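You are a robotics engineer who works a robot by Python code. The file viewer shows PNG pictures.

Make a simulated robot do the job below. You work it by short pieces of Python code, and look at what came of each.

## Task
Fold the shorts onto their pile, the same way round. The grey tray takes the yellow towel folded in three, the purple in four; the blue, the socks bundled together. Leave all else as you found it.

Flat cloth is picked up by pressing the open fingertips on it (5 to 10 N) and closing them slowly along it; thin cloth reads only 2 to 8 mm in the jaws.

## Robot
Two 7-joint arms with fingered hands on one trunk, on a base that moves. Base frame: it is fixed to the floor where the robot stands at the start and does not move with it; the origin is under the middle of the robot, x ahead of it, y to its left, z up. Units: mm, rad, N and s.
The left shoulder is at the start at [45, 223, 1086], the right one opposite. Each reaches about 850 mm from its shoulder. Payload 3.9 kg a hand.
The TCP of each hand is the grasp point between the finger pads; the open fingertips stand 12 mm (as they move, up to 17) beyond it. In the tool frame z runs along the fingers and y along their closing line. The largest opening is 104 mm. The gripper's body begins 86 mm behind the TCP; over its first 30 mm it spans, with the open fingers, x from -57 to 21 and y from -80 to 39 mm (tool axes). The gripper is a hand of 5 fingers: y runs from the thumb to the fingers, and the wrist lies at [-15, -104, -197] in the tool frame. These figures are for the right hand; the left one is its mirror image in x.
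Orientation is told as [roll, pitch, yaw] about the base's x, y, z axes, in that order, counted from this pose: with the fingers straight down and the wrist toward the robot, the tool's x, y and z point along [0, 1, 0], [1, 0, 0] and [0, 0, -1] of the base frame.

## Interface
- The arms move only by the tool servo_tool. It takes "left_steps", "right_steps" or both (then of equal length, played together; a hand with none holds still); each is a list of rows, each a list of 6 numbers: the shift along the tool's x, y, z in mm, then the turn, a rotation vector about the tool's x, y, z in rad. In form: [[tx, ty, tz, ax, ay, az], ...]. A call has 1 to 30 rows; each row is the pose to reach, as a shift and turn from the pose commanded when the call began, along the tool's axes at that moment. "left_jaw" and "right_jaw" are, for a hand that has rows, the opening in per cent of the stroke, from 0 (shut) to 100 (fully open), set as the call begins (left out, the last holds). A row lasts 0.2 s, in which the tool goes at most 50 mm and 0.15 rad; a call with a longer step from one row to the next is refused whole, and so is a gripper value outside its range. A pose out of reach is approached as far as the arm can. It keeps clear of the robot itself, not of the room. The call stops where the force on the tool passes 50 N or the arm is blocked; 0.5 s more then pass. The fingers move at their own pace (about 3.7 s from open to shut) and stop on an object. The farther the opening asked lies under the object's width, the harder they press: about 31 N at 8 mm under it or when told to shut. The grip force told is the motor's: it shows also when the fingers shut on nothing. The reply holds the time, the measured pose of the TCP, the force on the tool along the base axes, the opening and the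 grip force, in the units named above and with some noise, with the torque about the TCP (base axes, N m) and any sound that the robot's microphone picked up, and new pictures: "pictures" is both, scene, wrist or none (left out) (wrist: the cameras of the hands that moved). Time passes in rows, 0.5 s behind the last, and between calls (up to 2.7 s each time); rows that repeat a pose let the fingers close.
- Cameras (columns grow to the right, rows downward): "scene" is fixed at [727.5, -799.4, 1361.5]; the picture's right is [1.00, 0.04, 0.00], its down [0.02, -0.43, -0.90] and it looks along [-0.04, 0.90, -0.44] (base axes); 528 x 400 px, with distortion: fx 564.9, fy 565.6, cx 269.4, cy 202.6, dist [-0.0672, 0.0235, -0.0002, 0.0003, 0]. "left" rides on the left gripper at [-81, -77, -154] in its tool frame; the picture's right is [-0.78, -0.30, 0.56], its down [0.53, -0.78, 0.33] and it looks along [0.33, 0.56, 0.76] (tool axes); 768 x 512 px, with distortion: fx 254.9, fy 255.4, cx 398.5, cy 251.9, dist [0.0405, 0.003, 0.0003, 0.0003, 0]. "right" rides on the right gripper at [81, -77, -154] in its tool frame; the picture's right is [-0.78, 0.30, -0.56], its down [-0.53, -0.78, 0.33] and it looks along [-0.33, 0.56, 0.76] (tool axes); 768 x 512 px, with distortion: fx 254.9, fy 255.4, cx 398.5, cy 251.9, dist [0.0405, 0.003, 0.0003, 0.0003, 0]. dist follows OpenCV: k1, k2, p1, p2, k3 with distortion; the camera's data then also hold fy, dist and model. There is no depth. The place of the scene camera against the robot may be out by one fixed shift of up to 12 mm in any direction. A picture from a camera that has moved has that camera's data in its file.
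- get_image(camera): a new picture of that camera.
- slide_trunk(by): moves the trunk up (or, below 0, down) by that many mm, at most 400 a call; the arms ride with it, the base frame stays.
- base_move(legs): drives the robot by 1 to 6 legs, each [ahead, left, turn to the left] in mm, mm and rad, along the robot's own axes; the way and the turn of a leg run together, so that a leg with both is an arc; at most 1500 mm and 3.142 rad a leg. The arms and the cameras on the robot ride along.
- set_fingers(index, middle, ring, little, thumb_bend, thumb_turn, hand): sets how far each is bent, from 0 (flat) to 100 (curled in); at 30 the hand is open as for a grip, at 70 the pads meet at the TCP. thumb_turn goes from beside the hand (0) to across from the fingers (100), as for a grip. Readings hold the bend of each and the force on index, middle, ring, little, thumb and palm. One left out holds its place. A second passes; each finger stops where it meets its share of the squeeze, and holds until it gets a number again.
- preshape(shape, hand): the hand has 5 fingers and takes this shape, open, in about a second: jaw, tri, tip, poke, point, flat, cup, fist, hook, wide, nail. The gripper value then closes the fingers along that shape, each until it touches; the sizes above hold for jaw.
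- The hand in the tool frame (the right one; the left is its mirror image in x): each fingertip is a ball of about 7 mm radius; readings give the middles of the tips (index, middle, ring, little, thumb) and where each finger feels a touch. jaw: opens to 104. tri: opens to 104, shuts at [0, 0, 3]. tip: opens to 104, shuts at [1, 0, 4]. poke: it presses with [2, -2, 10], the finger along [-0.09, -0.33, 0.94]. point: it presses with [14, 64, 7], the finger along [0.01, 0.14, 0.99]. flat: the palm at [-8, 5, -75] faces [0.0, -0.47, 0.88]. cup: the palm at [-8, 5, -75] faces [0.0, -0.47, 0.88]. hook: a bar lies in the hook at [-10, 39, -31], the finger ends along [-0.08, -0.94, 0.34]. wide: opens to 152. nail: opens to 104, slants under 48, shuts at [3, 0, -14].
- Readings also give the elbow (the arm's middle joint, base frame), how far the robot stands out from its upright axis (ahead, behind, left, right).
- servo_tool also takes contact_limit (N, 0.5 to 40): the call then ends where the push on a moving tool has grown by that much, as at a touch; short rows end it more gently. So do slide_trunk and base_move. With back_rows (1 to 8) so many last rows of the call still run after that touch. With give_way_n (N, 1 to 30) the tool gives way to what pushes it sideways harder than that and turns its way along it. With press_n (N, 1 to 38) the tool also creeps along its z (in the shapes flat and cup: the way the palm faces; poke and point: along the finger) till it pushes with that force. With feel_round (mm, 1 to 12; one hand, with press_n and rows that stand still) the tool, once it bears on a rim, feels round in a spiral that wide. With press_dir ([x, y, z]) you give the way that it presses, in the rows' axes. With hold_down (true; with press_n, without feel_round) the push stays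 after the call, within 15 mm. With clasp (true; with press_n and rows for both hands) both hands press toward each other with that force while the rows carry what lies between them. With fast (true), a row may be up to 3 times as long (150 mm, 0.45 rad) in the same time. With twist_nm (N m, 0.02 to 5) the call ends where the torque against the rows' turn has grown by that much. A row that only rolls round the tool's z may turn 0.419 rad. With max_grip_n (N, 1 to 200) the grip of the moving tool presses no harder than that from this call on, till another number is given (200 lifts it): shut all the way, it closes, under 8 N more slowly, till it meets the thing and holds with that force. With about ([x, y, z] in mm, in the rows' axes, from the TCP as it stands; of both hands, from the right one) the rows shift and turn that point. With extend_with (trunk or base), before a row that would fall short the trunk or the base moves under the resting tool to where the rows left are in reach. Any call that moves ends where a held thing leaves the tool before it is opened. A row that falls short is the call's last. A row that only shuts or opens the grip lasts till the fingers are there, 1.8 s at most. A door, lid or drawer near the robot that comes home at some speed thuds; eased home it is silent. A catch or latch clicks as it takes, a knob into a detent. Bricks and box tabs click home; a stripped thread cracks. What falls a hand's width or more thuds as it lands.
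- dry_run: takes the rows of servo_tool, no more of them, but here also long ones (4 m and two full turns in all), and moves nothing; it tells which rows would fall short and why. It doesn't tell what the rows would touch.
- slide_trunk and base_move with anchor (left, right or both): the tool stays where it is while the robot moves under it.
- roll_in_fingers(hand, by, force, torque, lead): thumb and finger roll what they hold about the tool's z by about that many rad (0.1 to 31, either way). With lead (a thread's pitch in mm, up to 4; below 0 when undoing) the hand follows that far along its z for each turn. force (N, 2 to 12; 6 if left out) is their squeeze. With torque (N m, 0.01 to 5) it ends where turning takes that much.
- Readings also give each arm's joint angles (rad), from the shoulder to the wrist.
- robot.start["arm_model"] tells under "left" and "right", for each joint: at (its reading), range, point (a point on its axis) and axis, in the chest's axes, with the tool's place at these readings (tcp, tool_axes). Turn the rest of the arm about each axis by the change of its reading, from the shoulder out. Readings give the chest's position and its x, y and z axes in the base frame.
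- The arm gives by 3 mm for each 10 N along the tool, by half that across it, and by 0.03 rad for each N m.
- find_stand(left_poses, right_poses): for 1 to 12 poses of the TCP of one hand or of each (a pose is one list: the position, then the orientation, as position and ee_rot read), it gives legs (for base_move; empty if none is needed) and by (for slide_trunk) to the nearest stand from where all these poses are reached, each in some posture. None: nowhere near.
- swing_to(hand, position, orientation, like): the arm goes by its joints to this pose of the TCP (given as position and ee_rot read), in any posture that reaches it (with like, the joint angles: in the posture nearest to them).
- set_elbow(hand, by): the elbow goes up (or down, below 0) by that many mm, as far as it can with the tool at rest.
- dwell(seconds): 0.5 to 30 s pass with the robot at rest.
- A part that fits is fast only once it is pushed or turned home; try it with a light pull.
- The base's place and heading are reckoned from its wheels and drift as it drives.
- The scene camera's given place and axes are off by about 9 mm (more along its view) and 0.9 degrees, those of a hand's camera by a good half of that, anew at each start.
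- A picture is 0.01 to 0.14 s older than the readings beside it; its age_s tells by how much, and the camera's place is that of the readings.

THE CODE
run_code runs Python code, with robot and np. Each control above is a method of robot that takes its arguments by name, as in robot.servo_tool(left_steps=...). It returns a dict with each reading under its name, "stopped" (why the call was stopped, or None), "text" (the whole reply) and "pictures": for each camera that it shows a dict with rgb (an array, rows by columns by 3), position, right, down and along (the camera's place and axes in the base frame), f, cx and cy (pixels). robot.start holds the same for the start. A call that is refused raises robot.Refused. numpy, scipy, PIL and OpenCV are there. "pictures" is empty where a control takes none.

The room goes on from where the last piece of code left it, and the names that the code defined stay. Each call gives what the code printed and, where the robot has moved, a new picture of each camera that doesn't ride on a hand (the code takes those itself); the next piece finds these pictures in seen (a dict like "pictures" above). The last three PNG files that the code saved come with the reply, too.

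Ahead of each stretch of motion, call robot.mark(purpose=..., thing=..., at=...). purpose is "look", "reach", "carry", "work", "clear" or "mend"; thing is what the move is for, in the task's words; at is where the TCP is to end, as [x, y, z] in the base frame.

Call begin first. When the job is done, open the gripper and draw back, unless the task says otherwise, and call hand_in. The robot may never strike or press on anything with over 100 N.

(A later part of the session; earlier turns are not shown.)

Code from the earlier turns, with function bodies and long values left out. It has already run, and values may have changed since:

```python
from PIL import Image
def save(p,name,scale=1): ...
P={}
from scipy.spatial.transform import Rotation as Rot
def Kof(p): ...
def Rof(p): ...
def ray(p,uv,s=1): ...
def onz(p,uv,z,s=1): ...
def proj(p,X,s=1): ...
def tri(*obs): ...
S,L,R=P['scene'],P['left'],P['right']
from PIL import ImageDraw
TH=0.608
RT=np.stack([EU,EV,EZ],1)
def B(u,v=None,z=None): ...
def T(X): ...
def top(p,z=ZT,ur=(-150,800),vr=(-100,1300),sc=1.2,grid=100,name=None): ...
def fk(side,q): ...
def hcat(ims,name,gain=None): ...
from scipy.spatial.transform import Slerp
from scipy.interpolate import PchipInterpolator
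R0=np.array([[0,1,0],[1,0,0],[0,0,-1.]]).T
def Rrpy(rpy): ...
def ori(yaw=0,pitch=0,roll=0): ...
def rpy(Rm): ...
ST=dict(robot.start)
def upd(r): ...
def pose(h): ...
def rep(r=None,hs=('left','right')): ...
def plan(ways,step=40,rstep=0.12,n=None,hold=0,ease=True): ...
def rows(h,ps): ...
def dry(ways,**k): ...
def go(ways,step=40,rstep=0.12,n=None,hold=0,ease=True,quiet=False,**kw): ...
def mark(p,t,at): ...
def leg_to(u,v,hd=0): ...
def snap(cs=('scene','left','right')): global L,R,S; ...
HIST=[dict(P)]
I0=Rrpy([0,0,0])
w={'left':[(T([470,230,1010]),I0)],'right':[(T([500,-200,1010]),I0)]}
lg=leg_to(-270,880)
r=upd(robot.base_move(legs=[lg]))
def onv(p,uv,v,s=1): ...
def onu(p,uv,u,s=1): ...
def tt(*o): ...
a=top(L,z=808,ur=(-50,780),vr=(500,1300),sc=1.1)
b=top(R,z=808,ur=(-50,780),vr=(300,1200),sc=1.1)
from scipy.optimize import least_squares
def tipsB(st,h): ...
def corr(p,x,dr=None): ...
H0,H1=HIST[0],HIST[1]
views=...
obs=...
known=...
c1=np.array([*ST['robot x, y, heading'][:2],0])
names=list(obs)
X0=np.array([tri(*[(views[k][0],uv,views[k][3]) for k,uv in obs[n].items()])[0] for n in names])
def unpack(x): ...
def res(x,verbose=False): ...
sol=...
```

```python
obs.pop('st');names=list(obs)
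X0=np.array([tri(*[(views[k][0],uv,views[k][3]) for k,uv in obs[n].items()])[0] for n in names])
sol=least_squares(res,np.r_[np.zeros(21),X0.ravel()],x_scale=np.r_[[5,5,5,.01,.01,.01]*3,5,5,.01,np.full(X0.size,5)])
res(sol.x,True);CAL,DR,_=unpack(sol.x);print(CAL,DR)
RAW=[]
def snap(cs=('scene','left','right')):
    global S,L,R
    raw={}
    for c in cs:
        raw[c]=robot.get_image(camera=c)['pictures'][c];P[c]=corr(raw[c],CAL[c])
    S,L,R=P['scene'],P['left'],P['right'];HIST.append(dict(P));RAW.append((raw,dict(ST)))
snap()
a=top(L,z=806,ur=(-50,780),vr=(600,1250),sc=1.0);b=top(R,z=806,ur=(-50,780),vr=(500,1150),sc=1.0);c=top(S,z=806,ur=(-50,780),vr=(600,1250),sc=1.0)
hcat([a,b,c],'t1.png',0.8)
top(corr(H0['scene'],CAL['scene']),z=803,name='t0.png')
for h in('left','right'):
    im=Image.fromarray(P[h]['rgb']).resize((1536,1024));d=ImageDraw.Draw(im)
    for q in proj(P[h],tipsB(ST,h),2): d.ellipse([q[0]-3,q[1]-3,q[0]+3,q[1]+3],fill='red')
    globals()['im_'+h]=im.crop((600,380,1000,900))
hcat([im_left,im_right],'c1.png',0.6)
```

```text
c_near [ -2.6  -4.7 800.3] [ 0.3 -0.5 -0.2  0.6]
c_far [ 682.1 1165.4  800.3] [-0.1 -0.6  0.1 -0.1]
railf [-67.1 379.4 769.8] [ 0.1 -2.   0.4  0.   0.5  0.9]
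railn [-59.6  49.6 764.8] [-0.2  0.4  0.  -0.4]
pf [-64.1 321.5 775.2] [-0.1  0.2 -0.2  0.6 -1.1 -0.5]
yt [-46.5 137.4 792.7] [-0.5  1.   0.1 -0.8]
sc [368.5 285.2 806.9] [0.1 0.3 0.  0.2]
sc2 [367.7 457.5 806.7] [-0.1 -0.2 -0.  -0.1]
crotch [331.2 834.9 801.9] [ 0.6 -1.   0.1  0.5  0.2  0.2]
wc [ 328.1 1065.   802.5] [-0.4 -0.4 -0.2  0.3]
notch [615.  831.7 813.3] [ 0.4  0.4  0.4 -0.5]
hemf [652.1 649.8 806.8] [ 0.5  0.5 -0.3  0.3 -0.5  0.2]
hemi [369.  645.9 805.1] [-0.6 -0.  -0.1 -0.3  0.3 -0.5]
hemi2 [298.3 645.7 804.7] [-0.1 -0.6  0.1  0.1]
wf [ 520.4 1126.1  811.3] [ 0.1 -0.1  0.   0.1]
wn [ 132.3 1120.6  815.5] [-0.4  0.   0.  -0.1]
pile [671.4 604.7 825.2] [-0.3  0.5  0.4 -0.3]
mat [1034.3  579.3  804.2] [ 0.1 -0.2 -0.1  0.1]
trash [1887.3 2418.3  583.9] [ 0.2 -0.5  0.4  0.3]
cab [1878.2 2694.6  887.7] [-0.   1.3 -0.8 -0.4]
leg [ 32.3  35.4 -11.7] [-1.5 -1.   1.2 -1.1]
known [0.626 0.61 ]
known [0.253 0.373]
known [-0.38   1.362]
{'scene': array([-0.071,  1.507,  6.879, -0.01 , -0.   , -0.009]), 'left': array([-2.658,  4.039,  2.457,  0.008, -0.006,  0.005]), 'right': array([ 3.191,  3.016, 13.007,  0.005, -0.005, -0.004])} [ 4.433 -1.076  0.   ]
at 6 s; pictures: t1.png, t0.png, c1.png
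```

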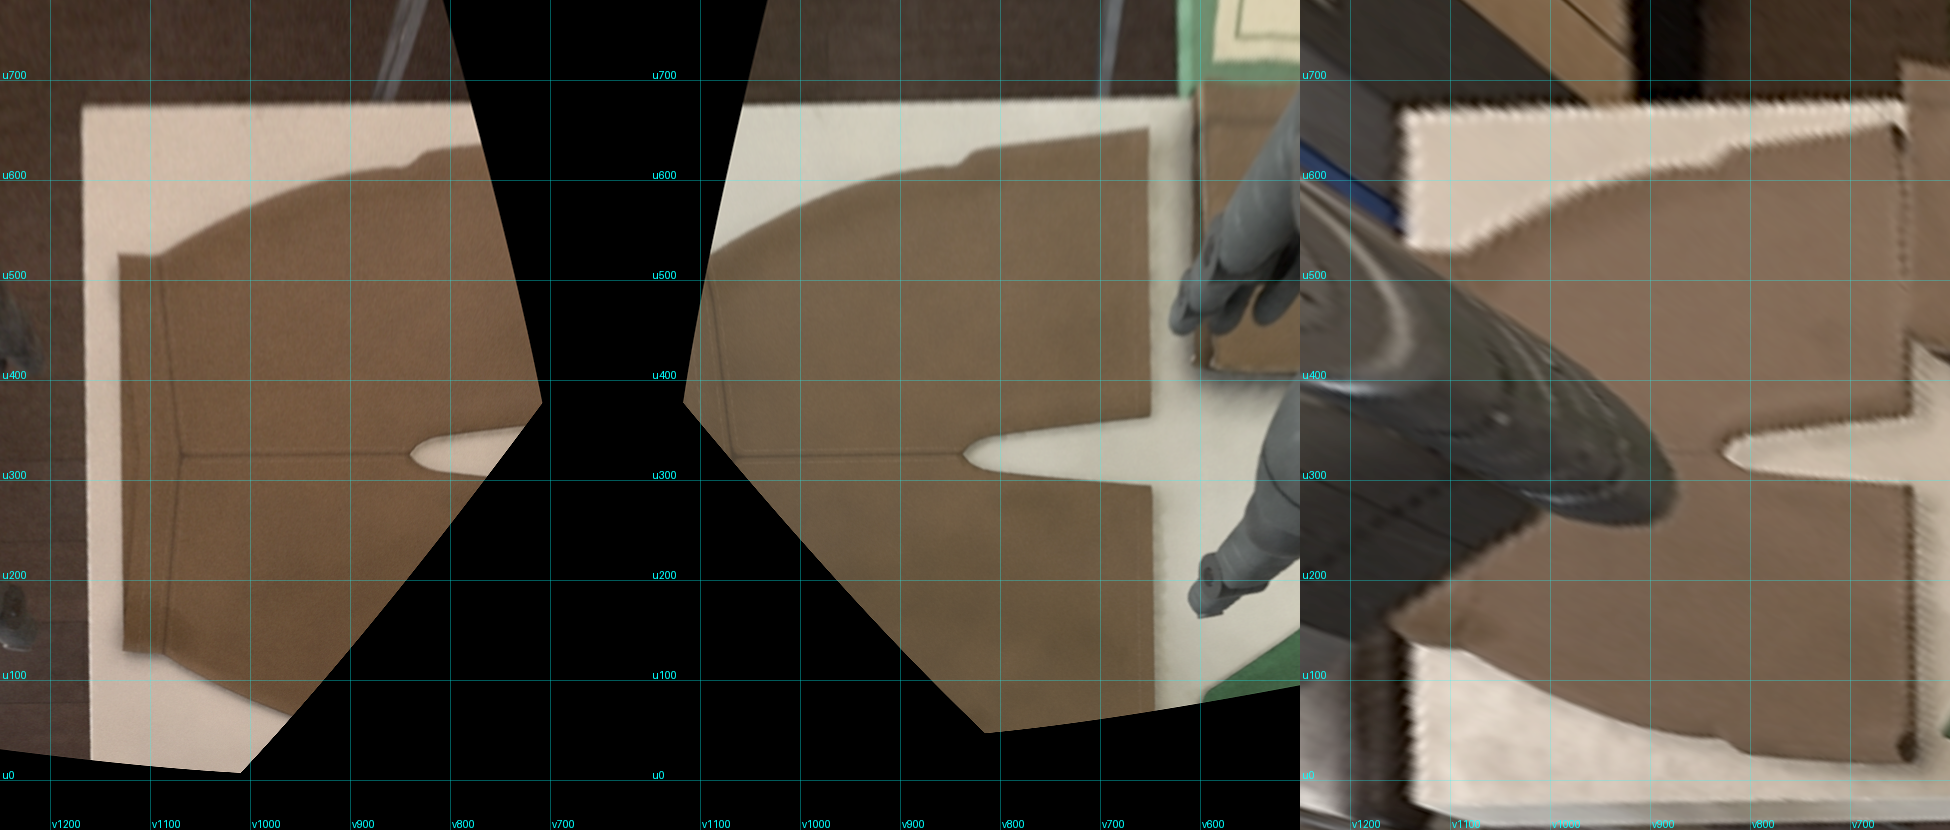

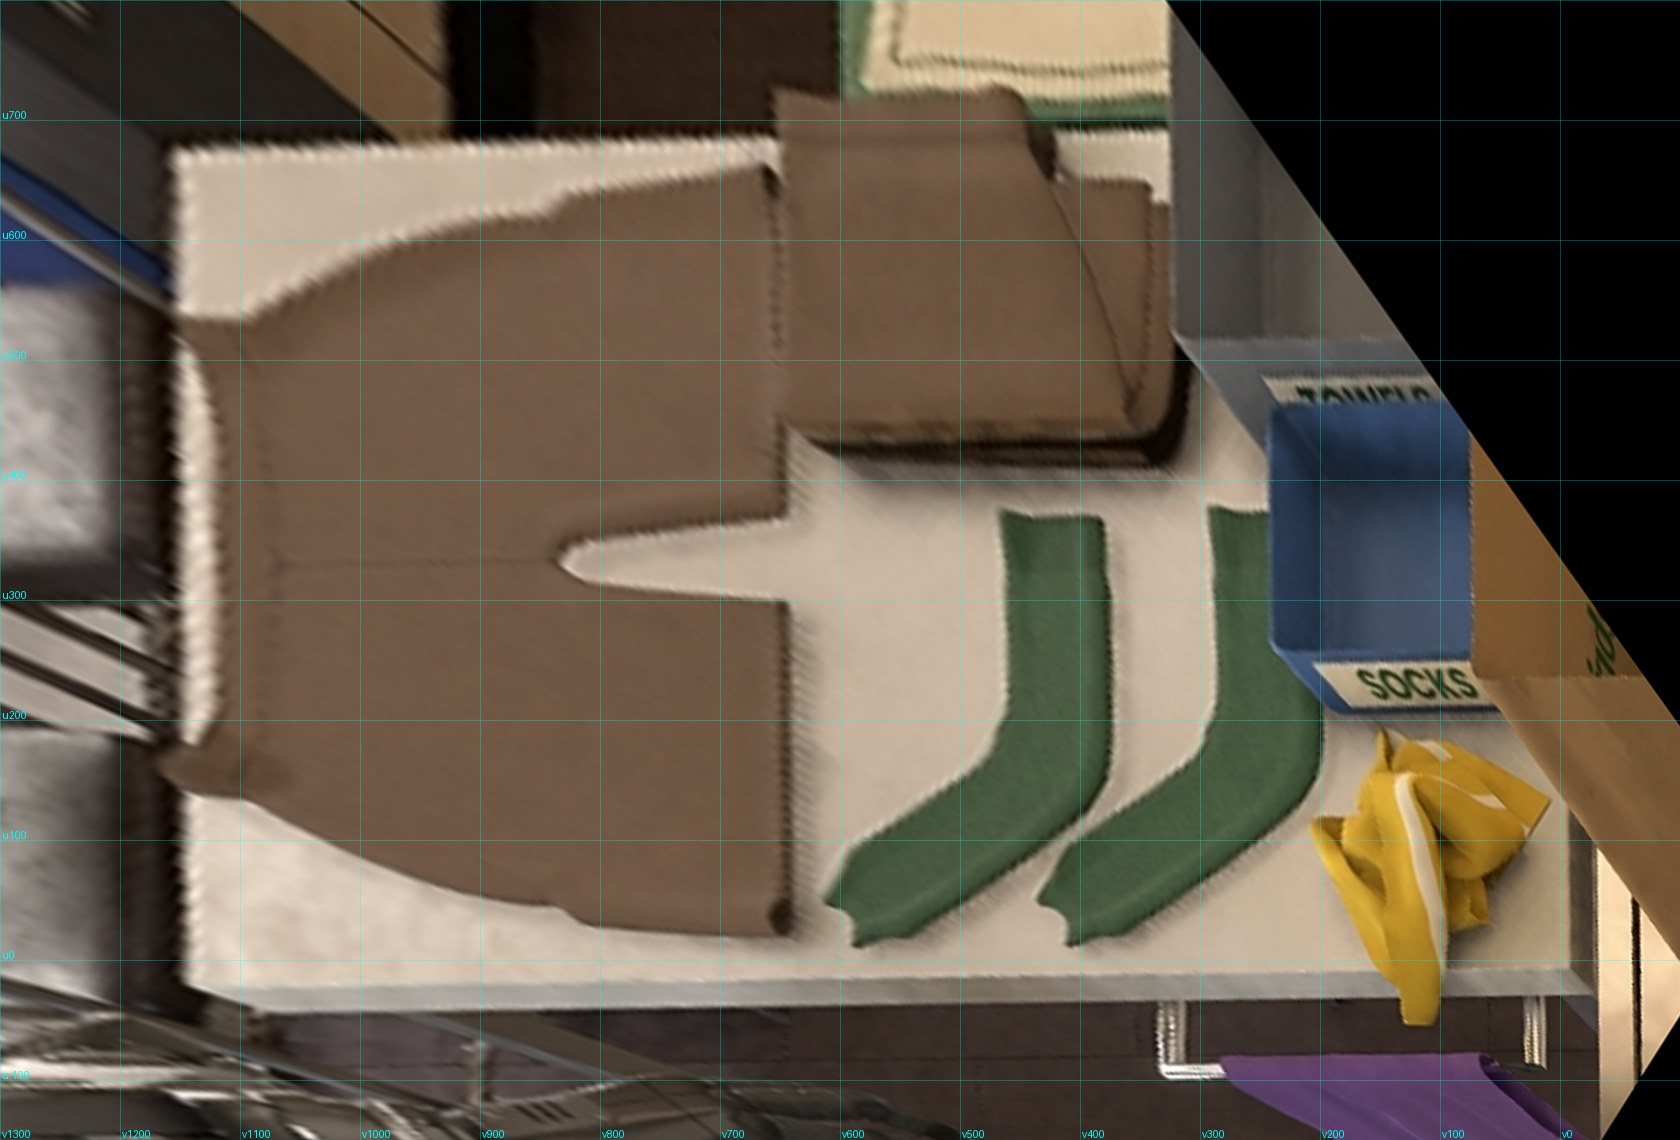

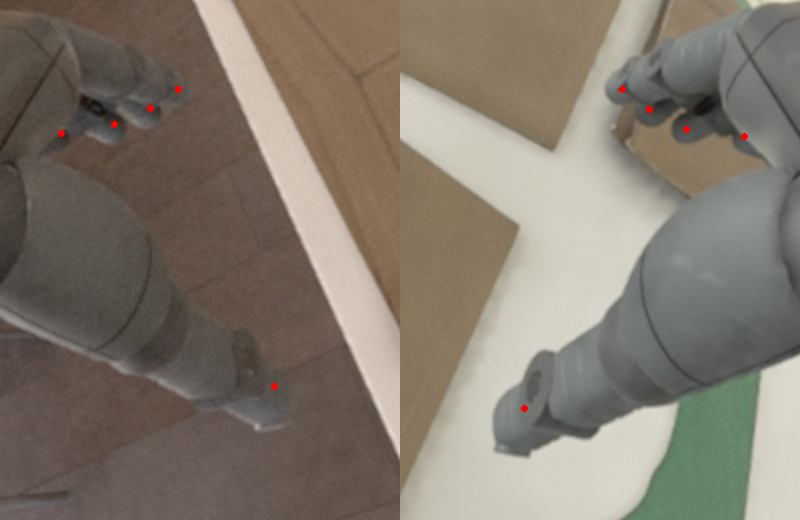

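```python
mark('reach','shorts',(370,630,1010))
r=upd(robot.base_move(legs=[leg_to(-135,820,2)],contact_limit=15));rep(r)
w={'left':[((490,1100,880),ori()),((490,1100,815),ori())],'right':[((615,678,880),ori()),((615,678,815),ori())]}
dry(w)
snap()
a=top(L,z=806,ur=(200,780),vr=(600,1250),sc=1.3);b=top(R,z=806,ur=(200,780),vr=(400,1050),sc=1.3)
hcat([a,b],'t1.png',0.8)
```

```text
left T [ 322.7 1067.3 1011.3] yaw/pitch/roll [ 2.2 -0.1  0. ] F [ 0.2 -0.2  0.1] gap 103.7 grip 0.1 ff [0.0, 0.0, 0.0, 0.0, 0.1, 0.0] elb [  99. 1304. 1045.]
right T [ 368.9  638.9 1011.1] yaw/pitch/roll [ 2.1 -0.1 -0. ] F [ 0.1  0.1 -0.2] gap 103.7 grip 0.0 ff [0.0, 0.1, 0.1, 0.0, 0.1, 0.0] elb [ 161.  383. 1051.]
t 9.4 base [-141.  819.] 2.1 chest [-129.  821. 1090.] [-207.0, 185.0]
12 rows: every row is in reach
at 9 s; pictures: scene, t1.png
```

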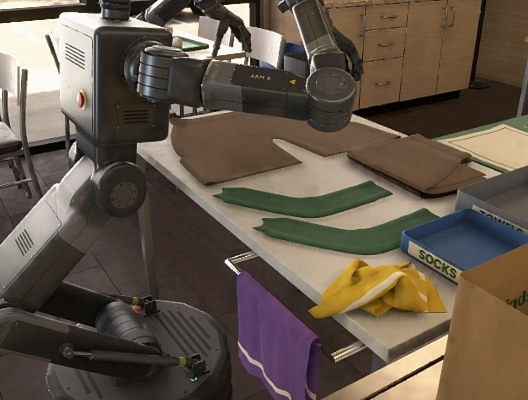

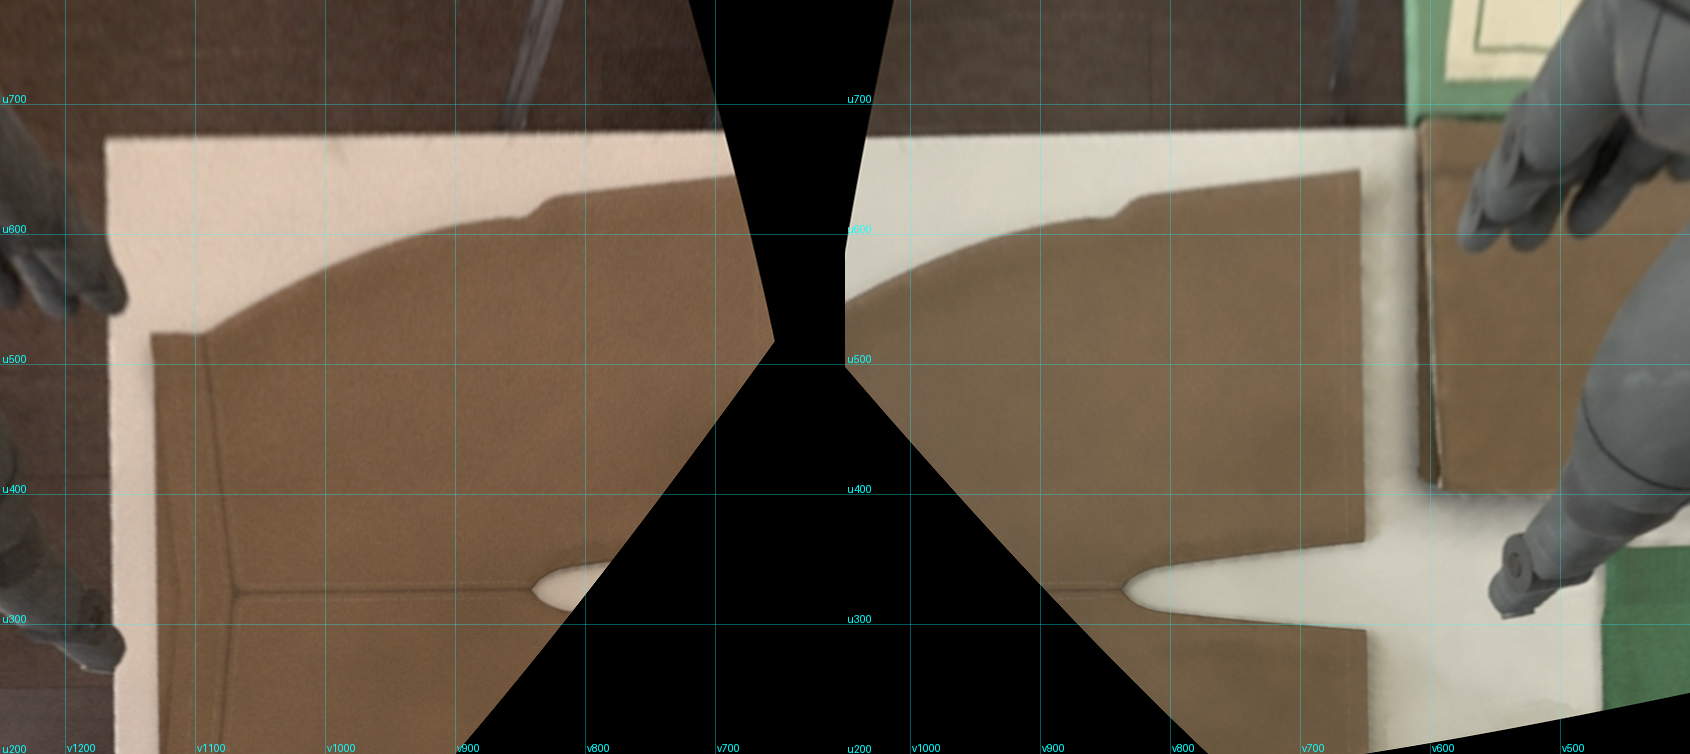

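```python
mark('reach','shorts',(612,682,835))
w={'left':[((470,1095,900),ori()),((490,1100,840),ori())],'right':[((590,676,900),ori()),((613,682,840),ori())]}
r=go(w,step=35,left_jaw=55,right_jaw=55)
print(ST['left_fingertips'],ST['right_fingertips'])
snap()
def tipsT(h): return T(tipsB(ST,h))
def view(h,z,ur,vr,sc=2.5,grid=50,tips=True):
    im=top(P[h],z=z,ur=ur,vr=vr,sc=sc,grid=grid);d=ImageDraw.Draw(im)
    if tips:
      for hh in(('left','right') if h=='scene' else (h,)):
        for q in tipsT(hh):
            x=(vr[1]-q[1])*sc;y=(ur[1]-q[0])*sc;d.ellipse([x-7*sc,y-7*sc,x+7*sc,y+7*sc],outline='red')
    return im
hcat([view('left',806,(380,700),(900,1220)),view('right',806,(400,720),(560,880))],'t1.png',0.7)
```

```text
left T [ 490.4 1100.5  840.1] yaw/pitch/roll [-0.1  0.1  0.2] F [0.1 0.  0.2] gap 56.5 grip 0.2 ff [0.1, 0.0, 0.0, 0.0, 0.0, 0.0] elb [ 124. 1258.  975.]
right T [612.9 682.  840.3] yaw/pitch/roll [-0.1 -0.1  0. ] F [ 0.   0.  -0.1] gap 56.5 grip 0.2 ff [0.0, 0.1, 0.0, 0.0, 0.0, 0.0] elb [ 231.  542. 1013.]
t 12.9 base [-141.  819.] 2.1 chest [-128.  822. 1091.] [-207.0, 185.0]
[[-5.8, 35.0, 4.2], [10.7, 35.9, 5.2], [26.6, 36.2, 0.1], [42.0, 38.0, -12.4], [0.2, -36.6, 2.6]] [[6.1, 34.5, 4.0], [-11.0, 35.7, 3.9], [-27.5, 36.9, -0.2], [-42.0, 37.7, -13.1], [-0.6, -35.5, 3.2]]
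at 13 s; pictures: scene, t1.png
```

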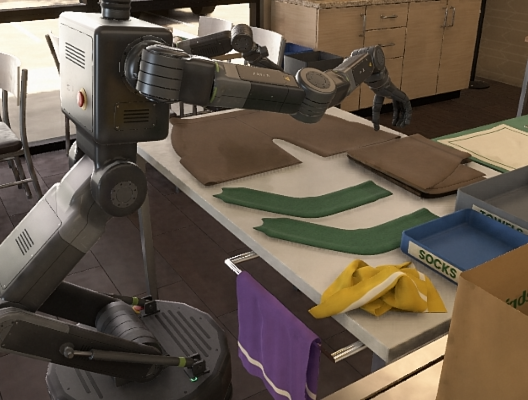

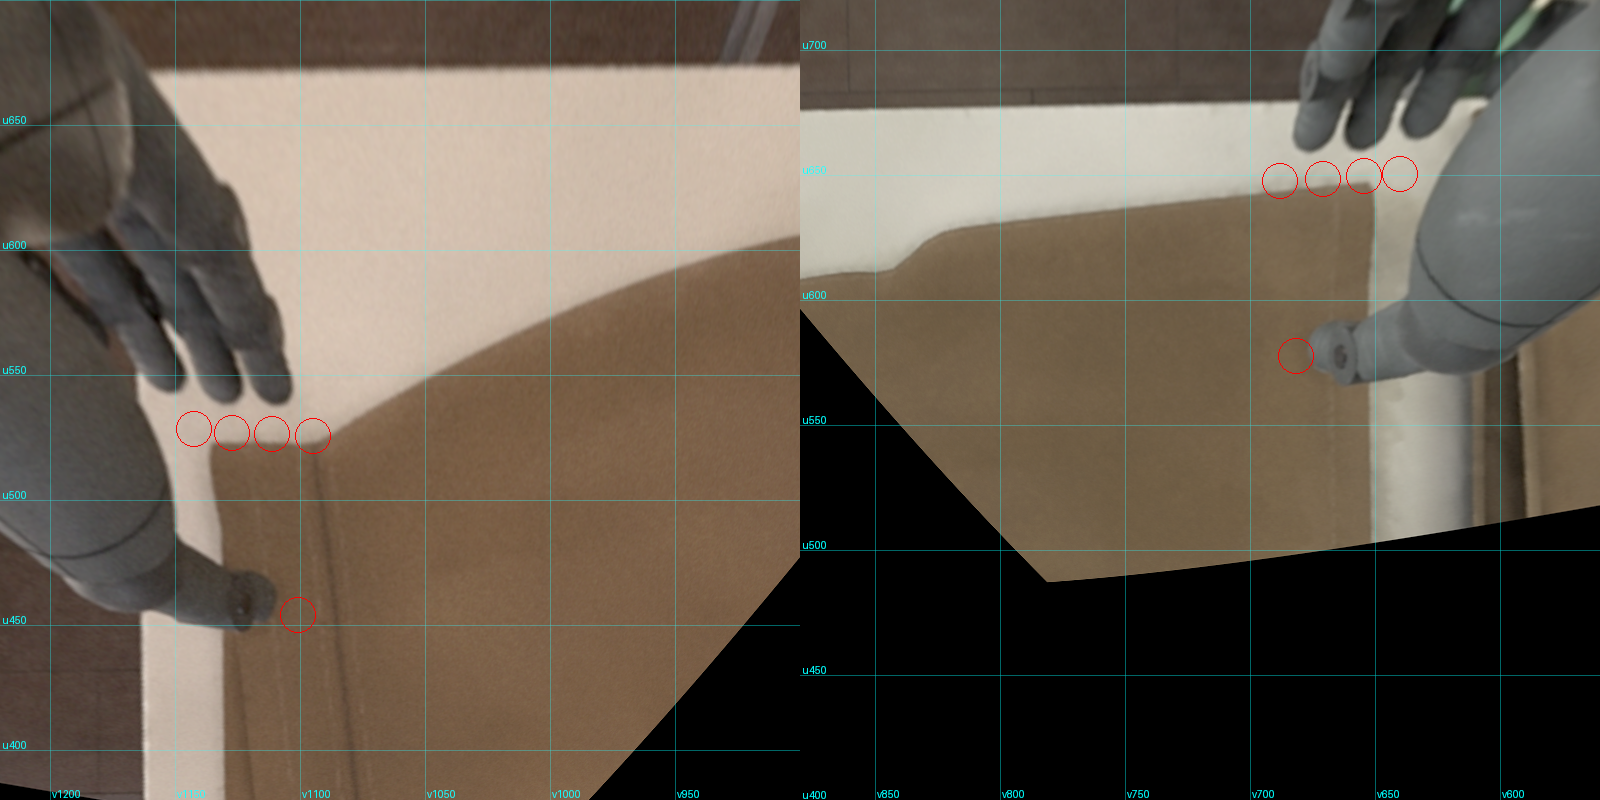

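```python
Z6=[0.]*6
def press(hs,N=7,n=5,**kw):
    r=upd(robot.servo_tool(**{h+'_steps':[Z6]*n for h in hs},press_n=N,**kw));rep(r,hs)
    for l in r['text'].split('\n'):
        if ':' not in l or any(w in l for w in('short','sound','hear','press','touch')): print('  >',l)
    return r
mark('reach','shorts',(612,682,812))
go({'left':[((489,1101,821),None)],'right':[((612,682,821),None)]},step=10)
r=press(('left','right'),7,6)
print(r['text'])
```

```text
left T [ 488.7 1100.2  821.2] yaw/pitch/roll [-0.1 -0.   0.2] F [ 0.1 -0.1  0.3] gap 56.5 grip 0.1 ff [0.0, 0.1, 0.1, 0.0, 0.0, 0.1] elb [ 120. 1260.  970.]
right T [611.9 681.5 820.6] yaw/pitch/roll [-0.1 -0.1 -0.1] F [ 0.1  0.  -0.1] gap 56.5 grip 0.2 ff [0.0, 0.1, 0.0, 0.0, 0.0, 0.0] elb [ 229.  542. 1002.]
t 13.7 base [-141.  819.] 2.1 chest [-128.  822. 1089.] [-207.0, 185.0]
left T [ 488.8 1100.1  813.1] yaw/pitch/roll [-0.1  0.1  0.2] F [0.2 0.1 7.2] gap 56.5 grip 0.1 ff [0.0, 0.1, 0.1, 0.0, 0.0, 0.1] elb [ 121. 1259.  966.]
right T [612.2 682.2 813.1] yaw/pitch/roll [-0.1 -0.2  0. ] F [0.6 0.1 8.7] gap 58.3 grip 0.1 ff [0.1, 0.0, 0.1, 0.0, 0.0, 0.0] elb [230. 547. 999.]
t 15.4 base [-141.  819.] 2.1 chest [-130.  822. 1089.] [-207.0, 185.0]
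time_s: 15.4
left_position: [649.8, 1045.2, 813.1]
left_ee_rot: [0.004, -0.002, 0.607]
left_wrist_force: [0.1, 0.2, 7.2]
left_mean force: [0.28, 0.15, 3.26]
left_moment: [-0.09, 0.18, 0.0]
left_finger_gap: 56.5
left_gripper_force: 0.1
left_shape: jaw
left_bend: [48.0, 48.0, 48.0, 48.0, 49.0, 100.0]
left_finger forces: [0.0, 0.1, 0.1, 0.0, 0.0, 0.1]
left_fingertips: [[-5.8, 35.0, 4.2], [11.3, 34.9, 4.0], [26.6, 36.2, 0.1], [42.0, 38.0, -12.4], [0.1, -37.7, 3.0]]
left_joint angles: [1.171, 0.723, -0.976, 1.477, 0.805, -1.201, 0.599]
left_elbow: [257.0, 965.0, 966.0]
right_position: [989.8, 772.6, 813.1]
right_ee_rot: [0.0, 0.003, 0.606]
right_wrist_force: [0.4, 0.4, 8.7]
right_mean force: [0.17, 0.18, 3.48]
right_moment: [-0.19, 0.25, -0.01]
right_finger_gap: 58.3
right_gripper_force: 0.1
right_shape: jaw
right_bend: [48.0, 48.0, 48.0, 48.0, 47.0, 100.0]
right_finger forces: [0.1, 0.0, 0.1, 0.0, 0.0, 0.0]
right_fingertips: [[6.1, 34.5, 4.0], [-11.0, 35.7, 3.9], [-27.5, 36.9, -0.2], [-42.0, 37.7, -13.1], [0.4, -37.8, 3.2]]
right_joint angles: [1.396, 0.251, -1.066, 0.771, 0.754, -1.073, 0.536]
right_elbow: [753.0, 443.0, 999.0]
left joints allow a turn about the tool's z of: [1.571, -1.92]
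right joints allow a turn about the tool's z of: [0.698, -0.698]
trunk travel left (down, up): [-207.0, 185.0]
robot x, y, heading: [293.2, 454.9, 0.644]
stands out: [810.0, 410.0, 510.0, 360.0]
chest position: [300.7, 463.6, 1089.4]
chest axes: [[0.7931, 0.5962, -0.1245], [-0.6009, 0.7993, -0.0007], [0.0992, 0.0754, 0.9922]]
at 15 s; pictures: scene
```

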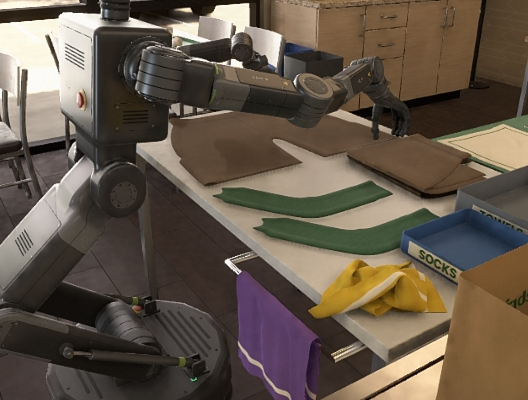

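```python
r=press(('left','right'),7,11,left_jaw=0,right_jaw=0)
print(ST['left_fingertips'],ST['right_fingertips'])
snap()
def crop(h,box=(250,130,560,440),s=3): return Image.fromarray(P[h]['rgb']).crop(box).resize(((box[2]-box[0])*s,(box[3]-box[1])*s),Image.BICUBIC)
def hands(name='c1.png'): hcat([crop('left',(280,140,580,440)),crop('right',(220,140,520,440))],name,0.7)
hands()
```

```text
left T [ 488.9 1099.8  813.9] yaw/pitch/roll [-0.1  0.2  0. ] F [-1.5  0.2  6.8] gap 0.0 grip 31.0 ff [0.0, 0.0, 0.0, 0.0, 0.0, 0.1] elb [ 121. 1259.  966.]
right T [611.9 683.  813.2] yaw/pitch/roll [-0.1 -0.   0.1] F [-1.1  1.   7. ] gap 0.0 grip 30.9 ff [0.0, 0.0, 0.0, 0.0, 0.1, 0.0] elb [229. 546. 998.]
t 20.4 base [-141.  819.] 2.1 chest [-130.  822. 1089.] [-207.0, 185.0]
[[-6.2, 2.5, 4.8], [10.0, 0.2, 3.9], [26.5, 0.1, 1.1], [43.1, 1.4, -12.1], [-1.1, -15.1, 3.2]] [[5.5, -3.9, 2.4], [-11.4, -3.8, 2.2], [-26.7, 0.1, 1.3], [-42.0, 2.0, -11.2], [0.5, -20.1, 1.6]]
at 20 s; pictures: scene, c1.png
```

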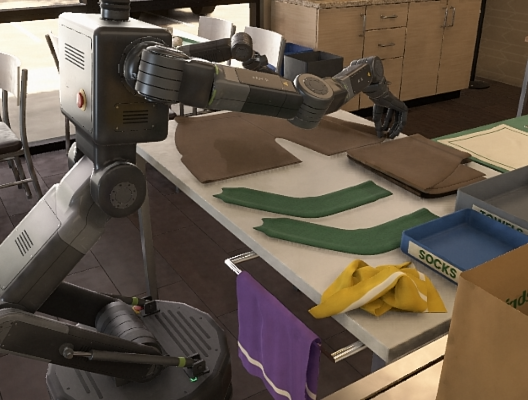

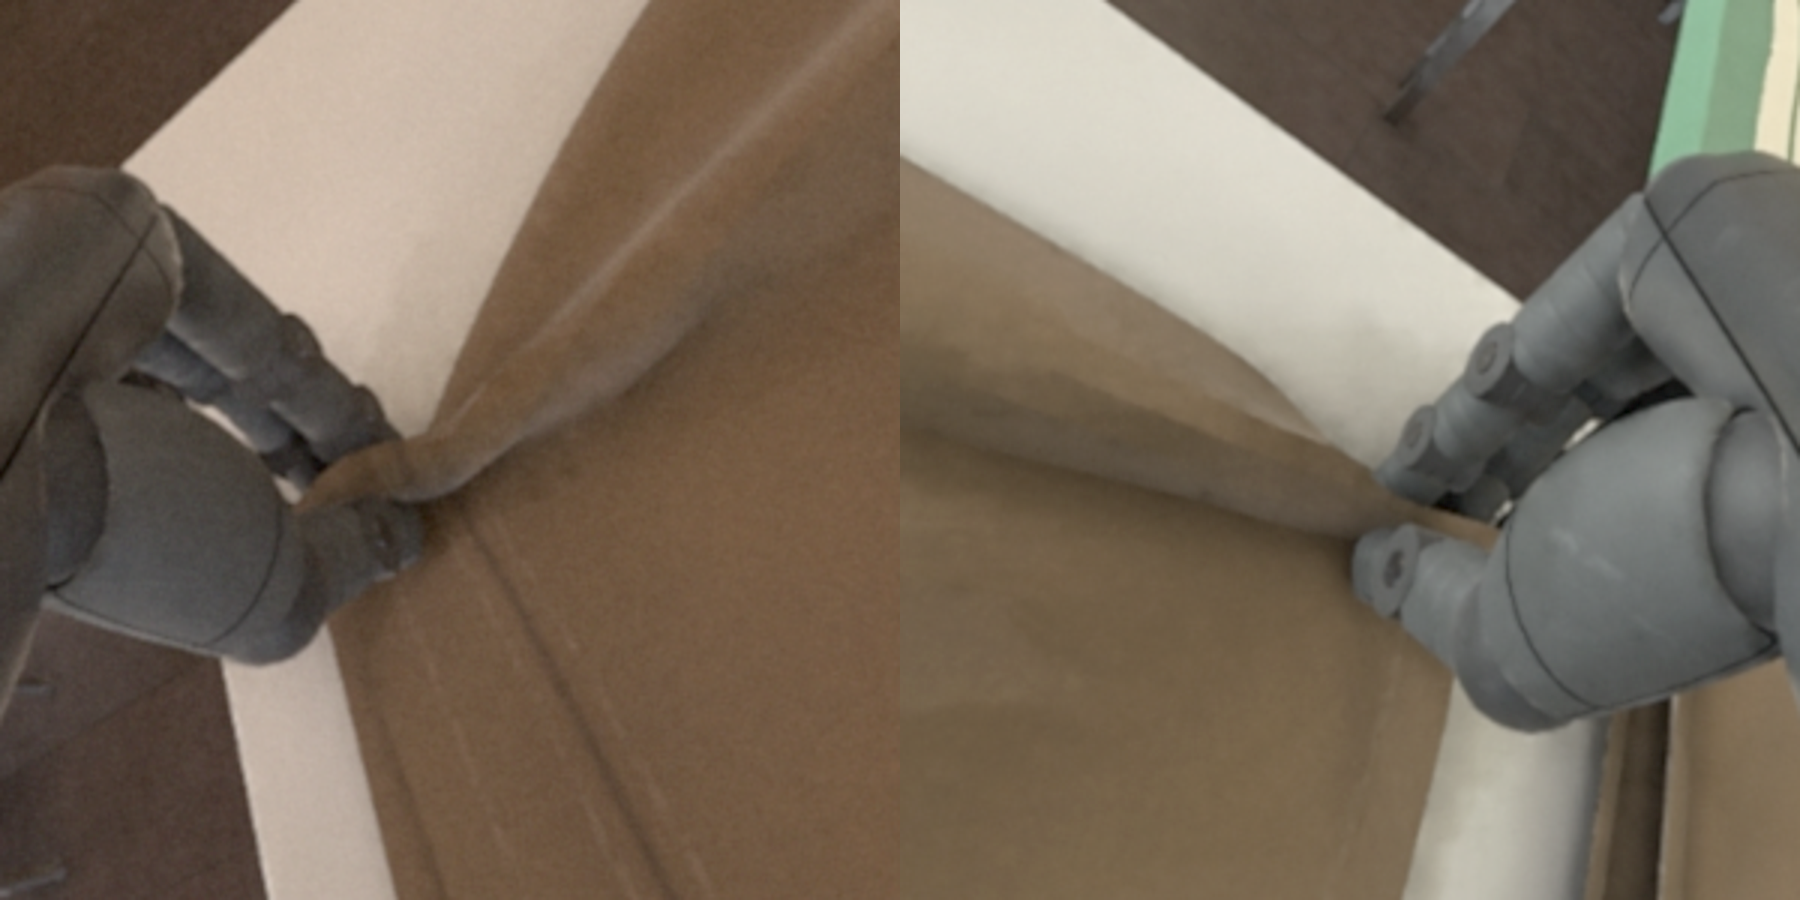

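```python
mark('work','shorts',(430,682,1000))
go({'left':[((478,1100,845),ori()),((456,1100,875),ori(0,4)),((424,1100,900),ori(0,10))],
    'right':[((592,683,865),ori()),((530,682,940),ori(0,4)),((430,681,1000),ori(0,10))]},step=25)
snap();save(S,'s.png',3);hcat([Image.fromarray(L['rgb']),Image.fromarray(R['rgb'])],'c1.png',0.7)
```

```text
left T [ 423.8 1099.8  895.5] yaw/pitch/roll [-0.1  9.9 -0.3] F [ 0.2 -1.5 -0.2] gap 0.0 grip 31.0 ff [0.0, 0.1, 0.0, 0.1, 0.0, 0.0] elb [  69. 1309.  985.]
right T [430.2 679.8 994.7] yaw/pitch/roll [-0.1 10.1  0.1] F [ 0.3  0.9 -0.9] gap 0.0 grip 31.2 ff [0.0, 0.0, 0.0, 0.1, 0.1, 0.0] elb [ 184.  419. 1028.]
t 23.6 base [-141.  819.] 2.1 chest [-129.  822. 1089.] [-207.0, 185.0]
at 24 s; pictures: scene, s.png, c1.png
```

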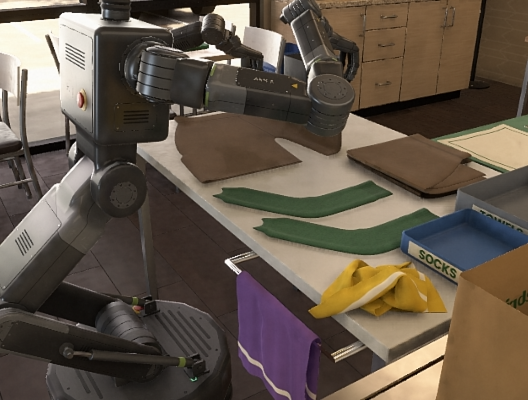

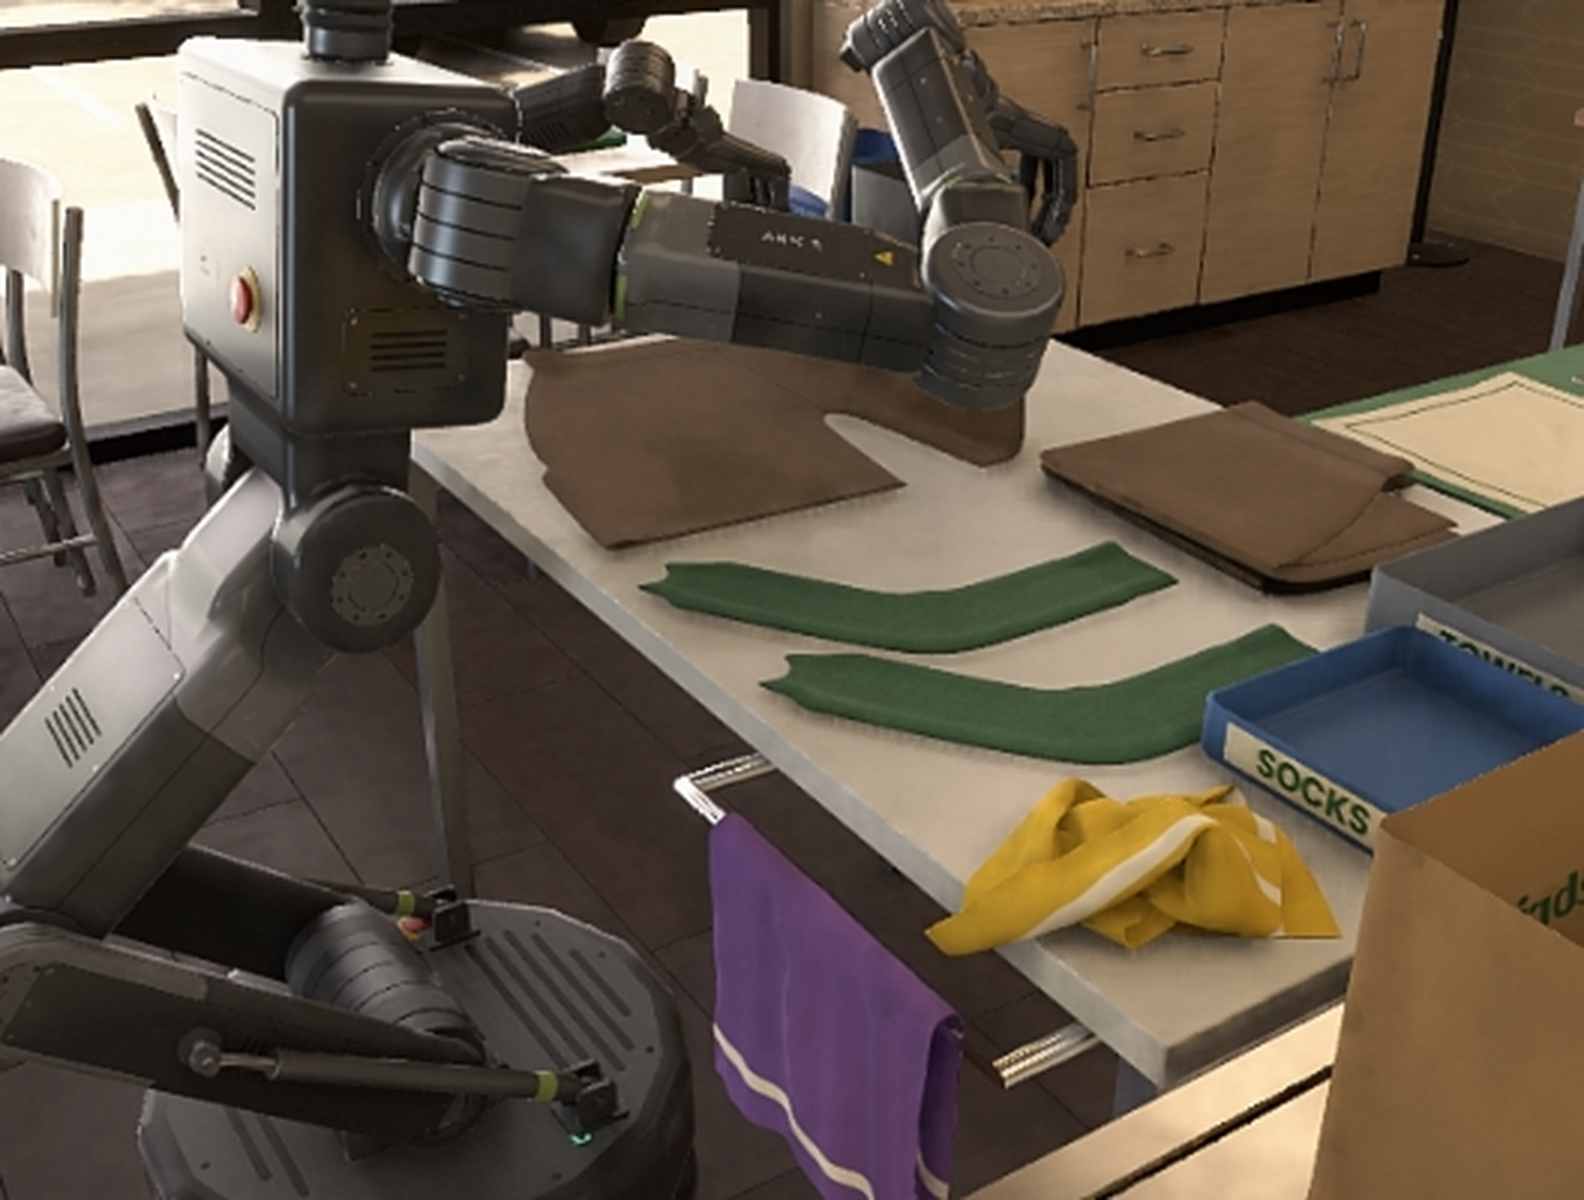

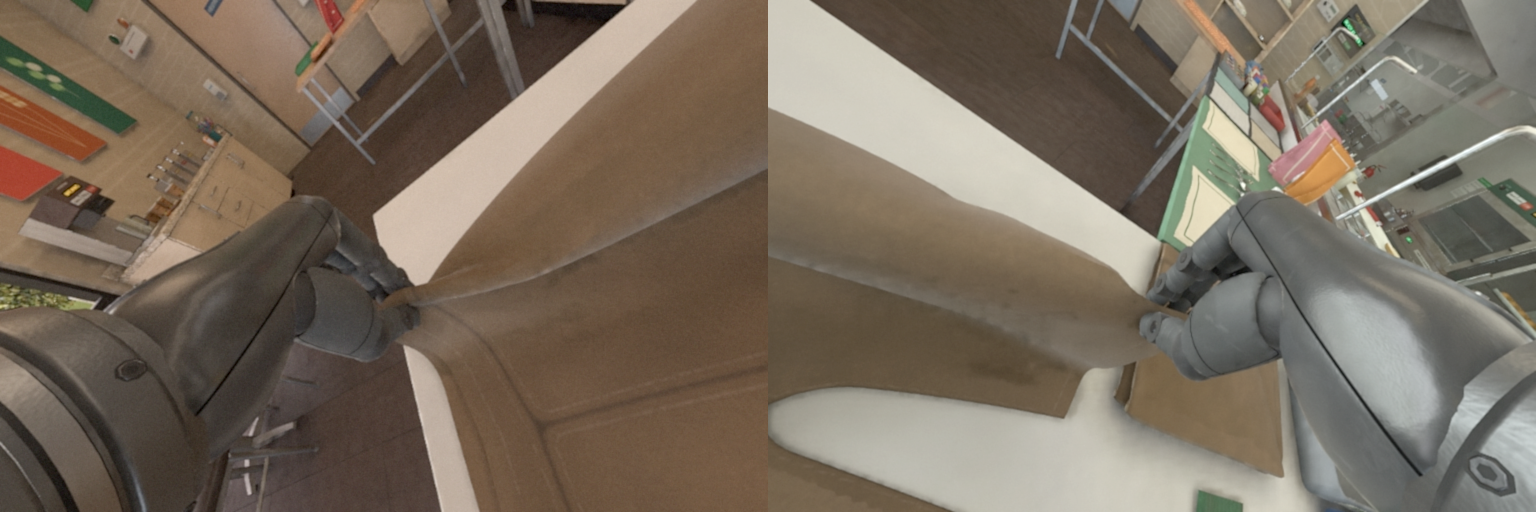

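```python
mark('work','shorts',(235,680,995))
r=upd(robot.base_move(legs=[leg_to(-336,819,2.1)]));rep(r)
snap();save(S,'s.png',3)
hcat([view('left',806,(-50,500),(700,1220),1.6),view('right',806,(-50,500),(560,1080),1.6)],'t1.png',0.7)
top(S,z=805,ur=(-50,600),vr=(550,1250),sc=1.5,name='t0.png')
```

```text
left T [ 229.6 1103.7  896.7] yaw/pitch/roll [ 0.3  9.9 -0.3] F [ 0.2 -1.3 -0.1] gap 0.0 grip 31.0 ff [0.1, 0.0, 0.1, 0.0, 0.0, 0.0] elb [-126. 1311.  986.]
right T [238.5 683.3 995.6] yaw/pitch/roll [ 0.3 10.2  0.1] F [ 0.2  1.1 -0.8] gap 0.0 grip 31.6 ff [0.0, 0.0, 0.0, 0.0, 0.0, 0.0] elb [  -4.  421. 1028.]
t 26.0 base [-329.  821.] 2.5 chest [-321.  822. 1089.] [-206.0, 186.0]
at 27 s; pictures: scene, s.png, t1.png, t0.png
```

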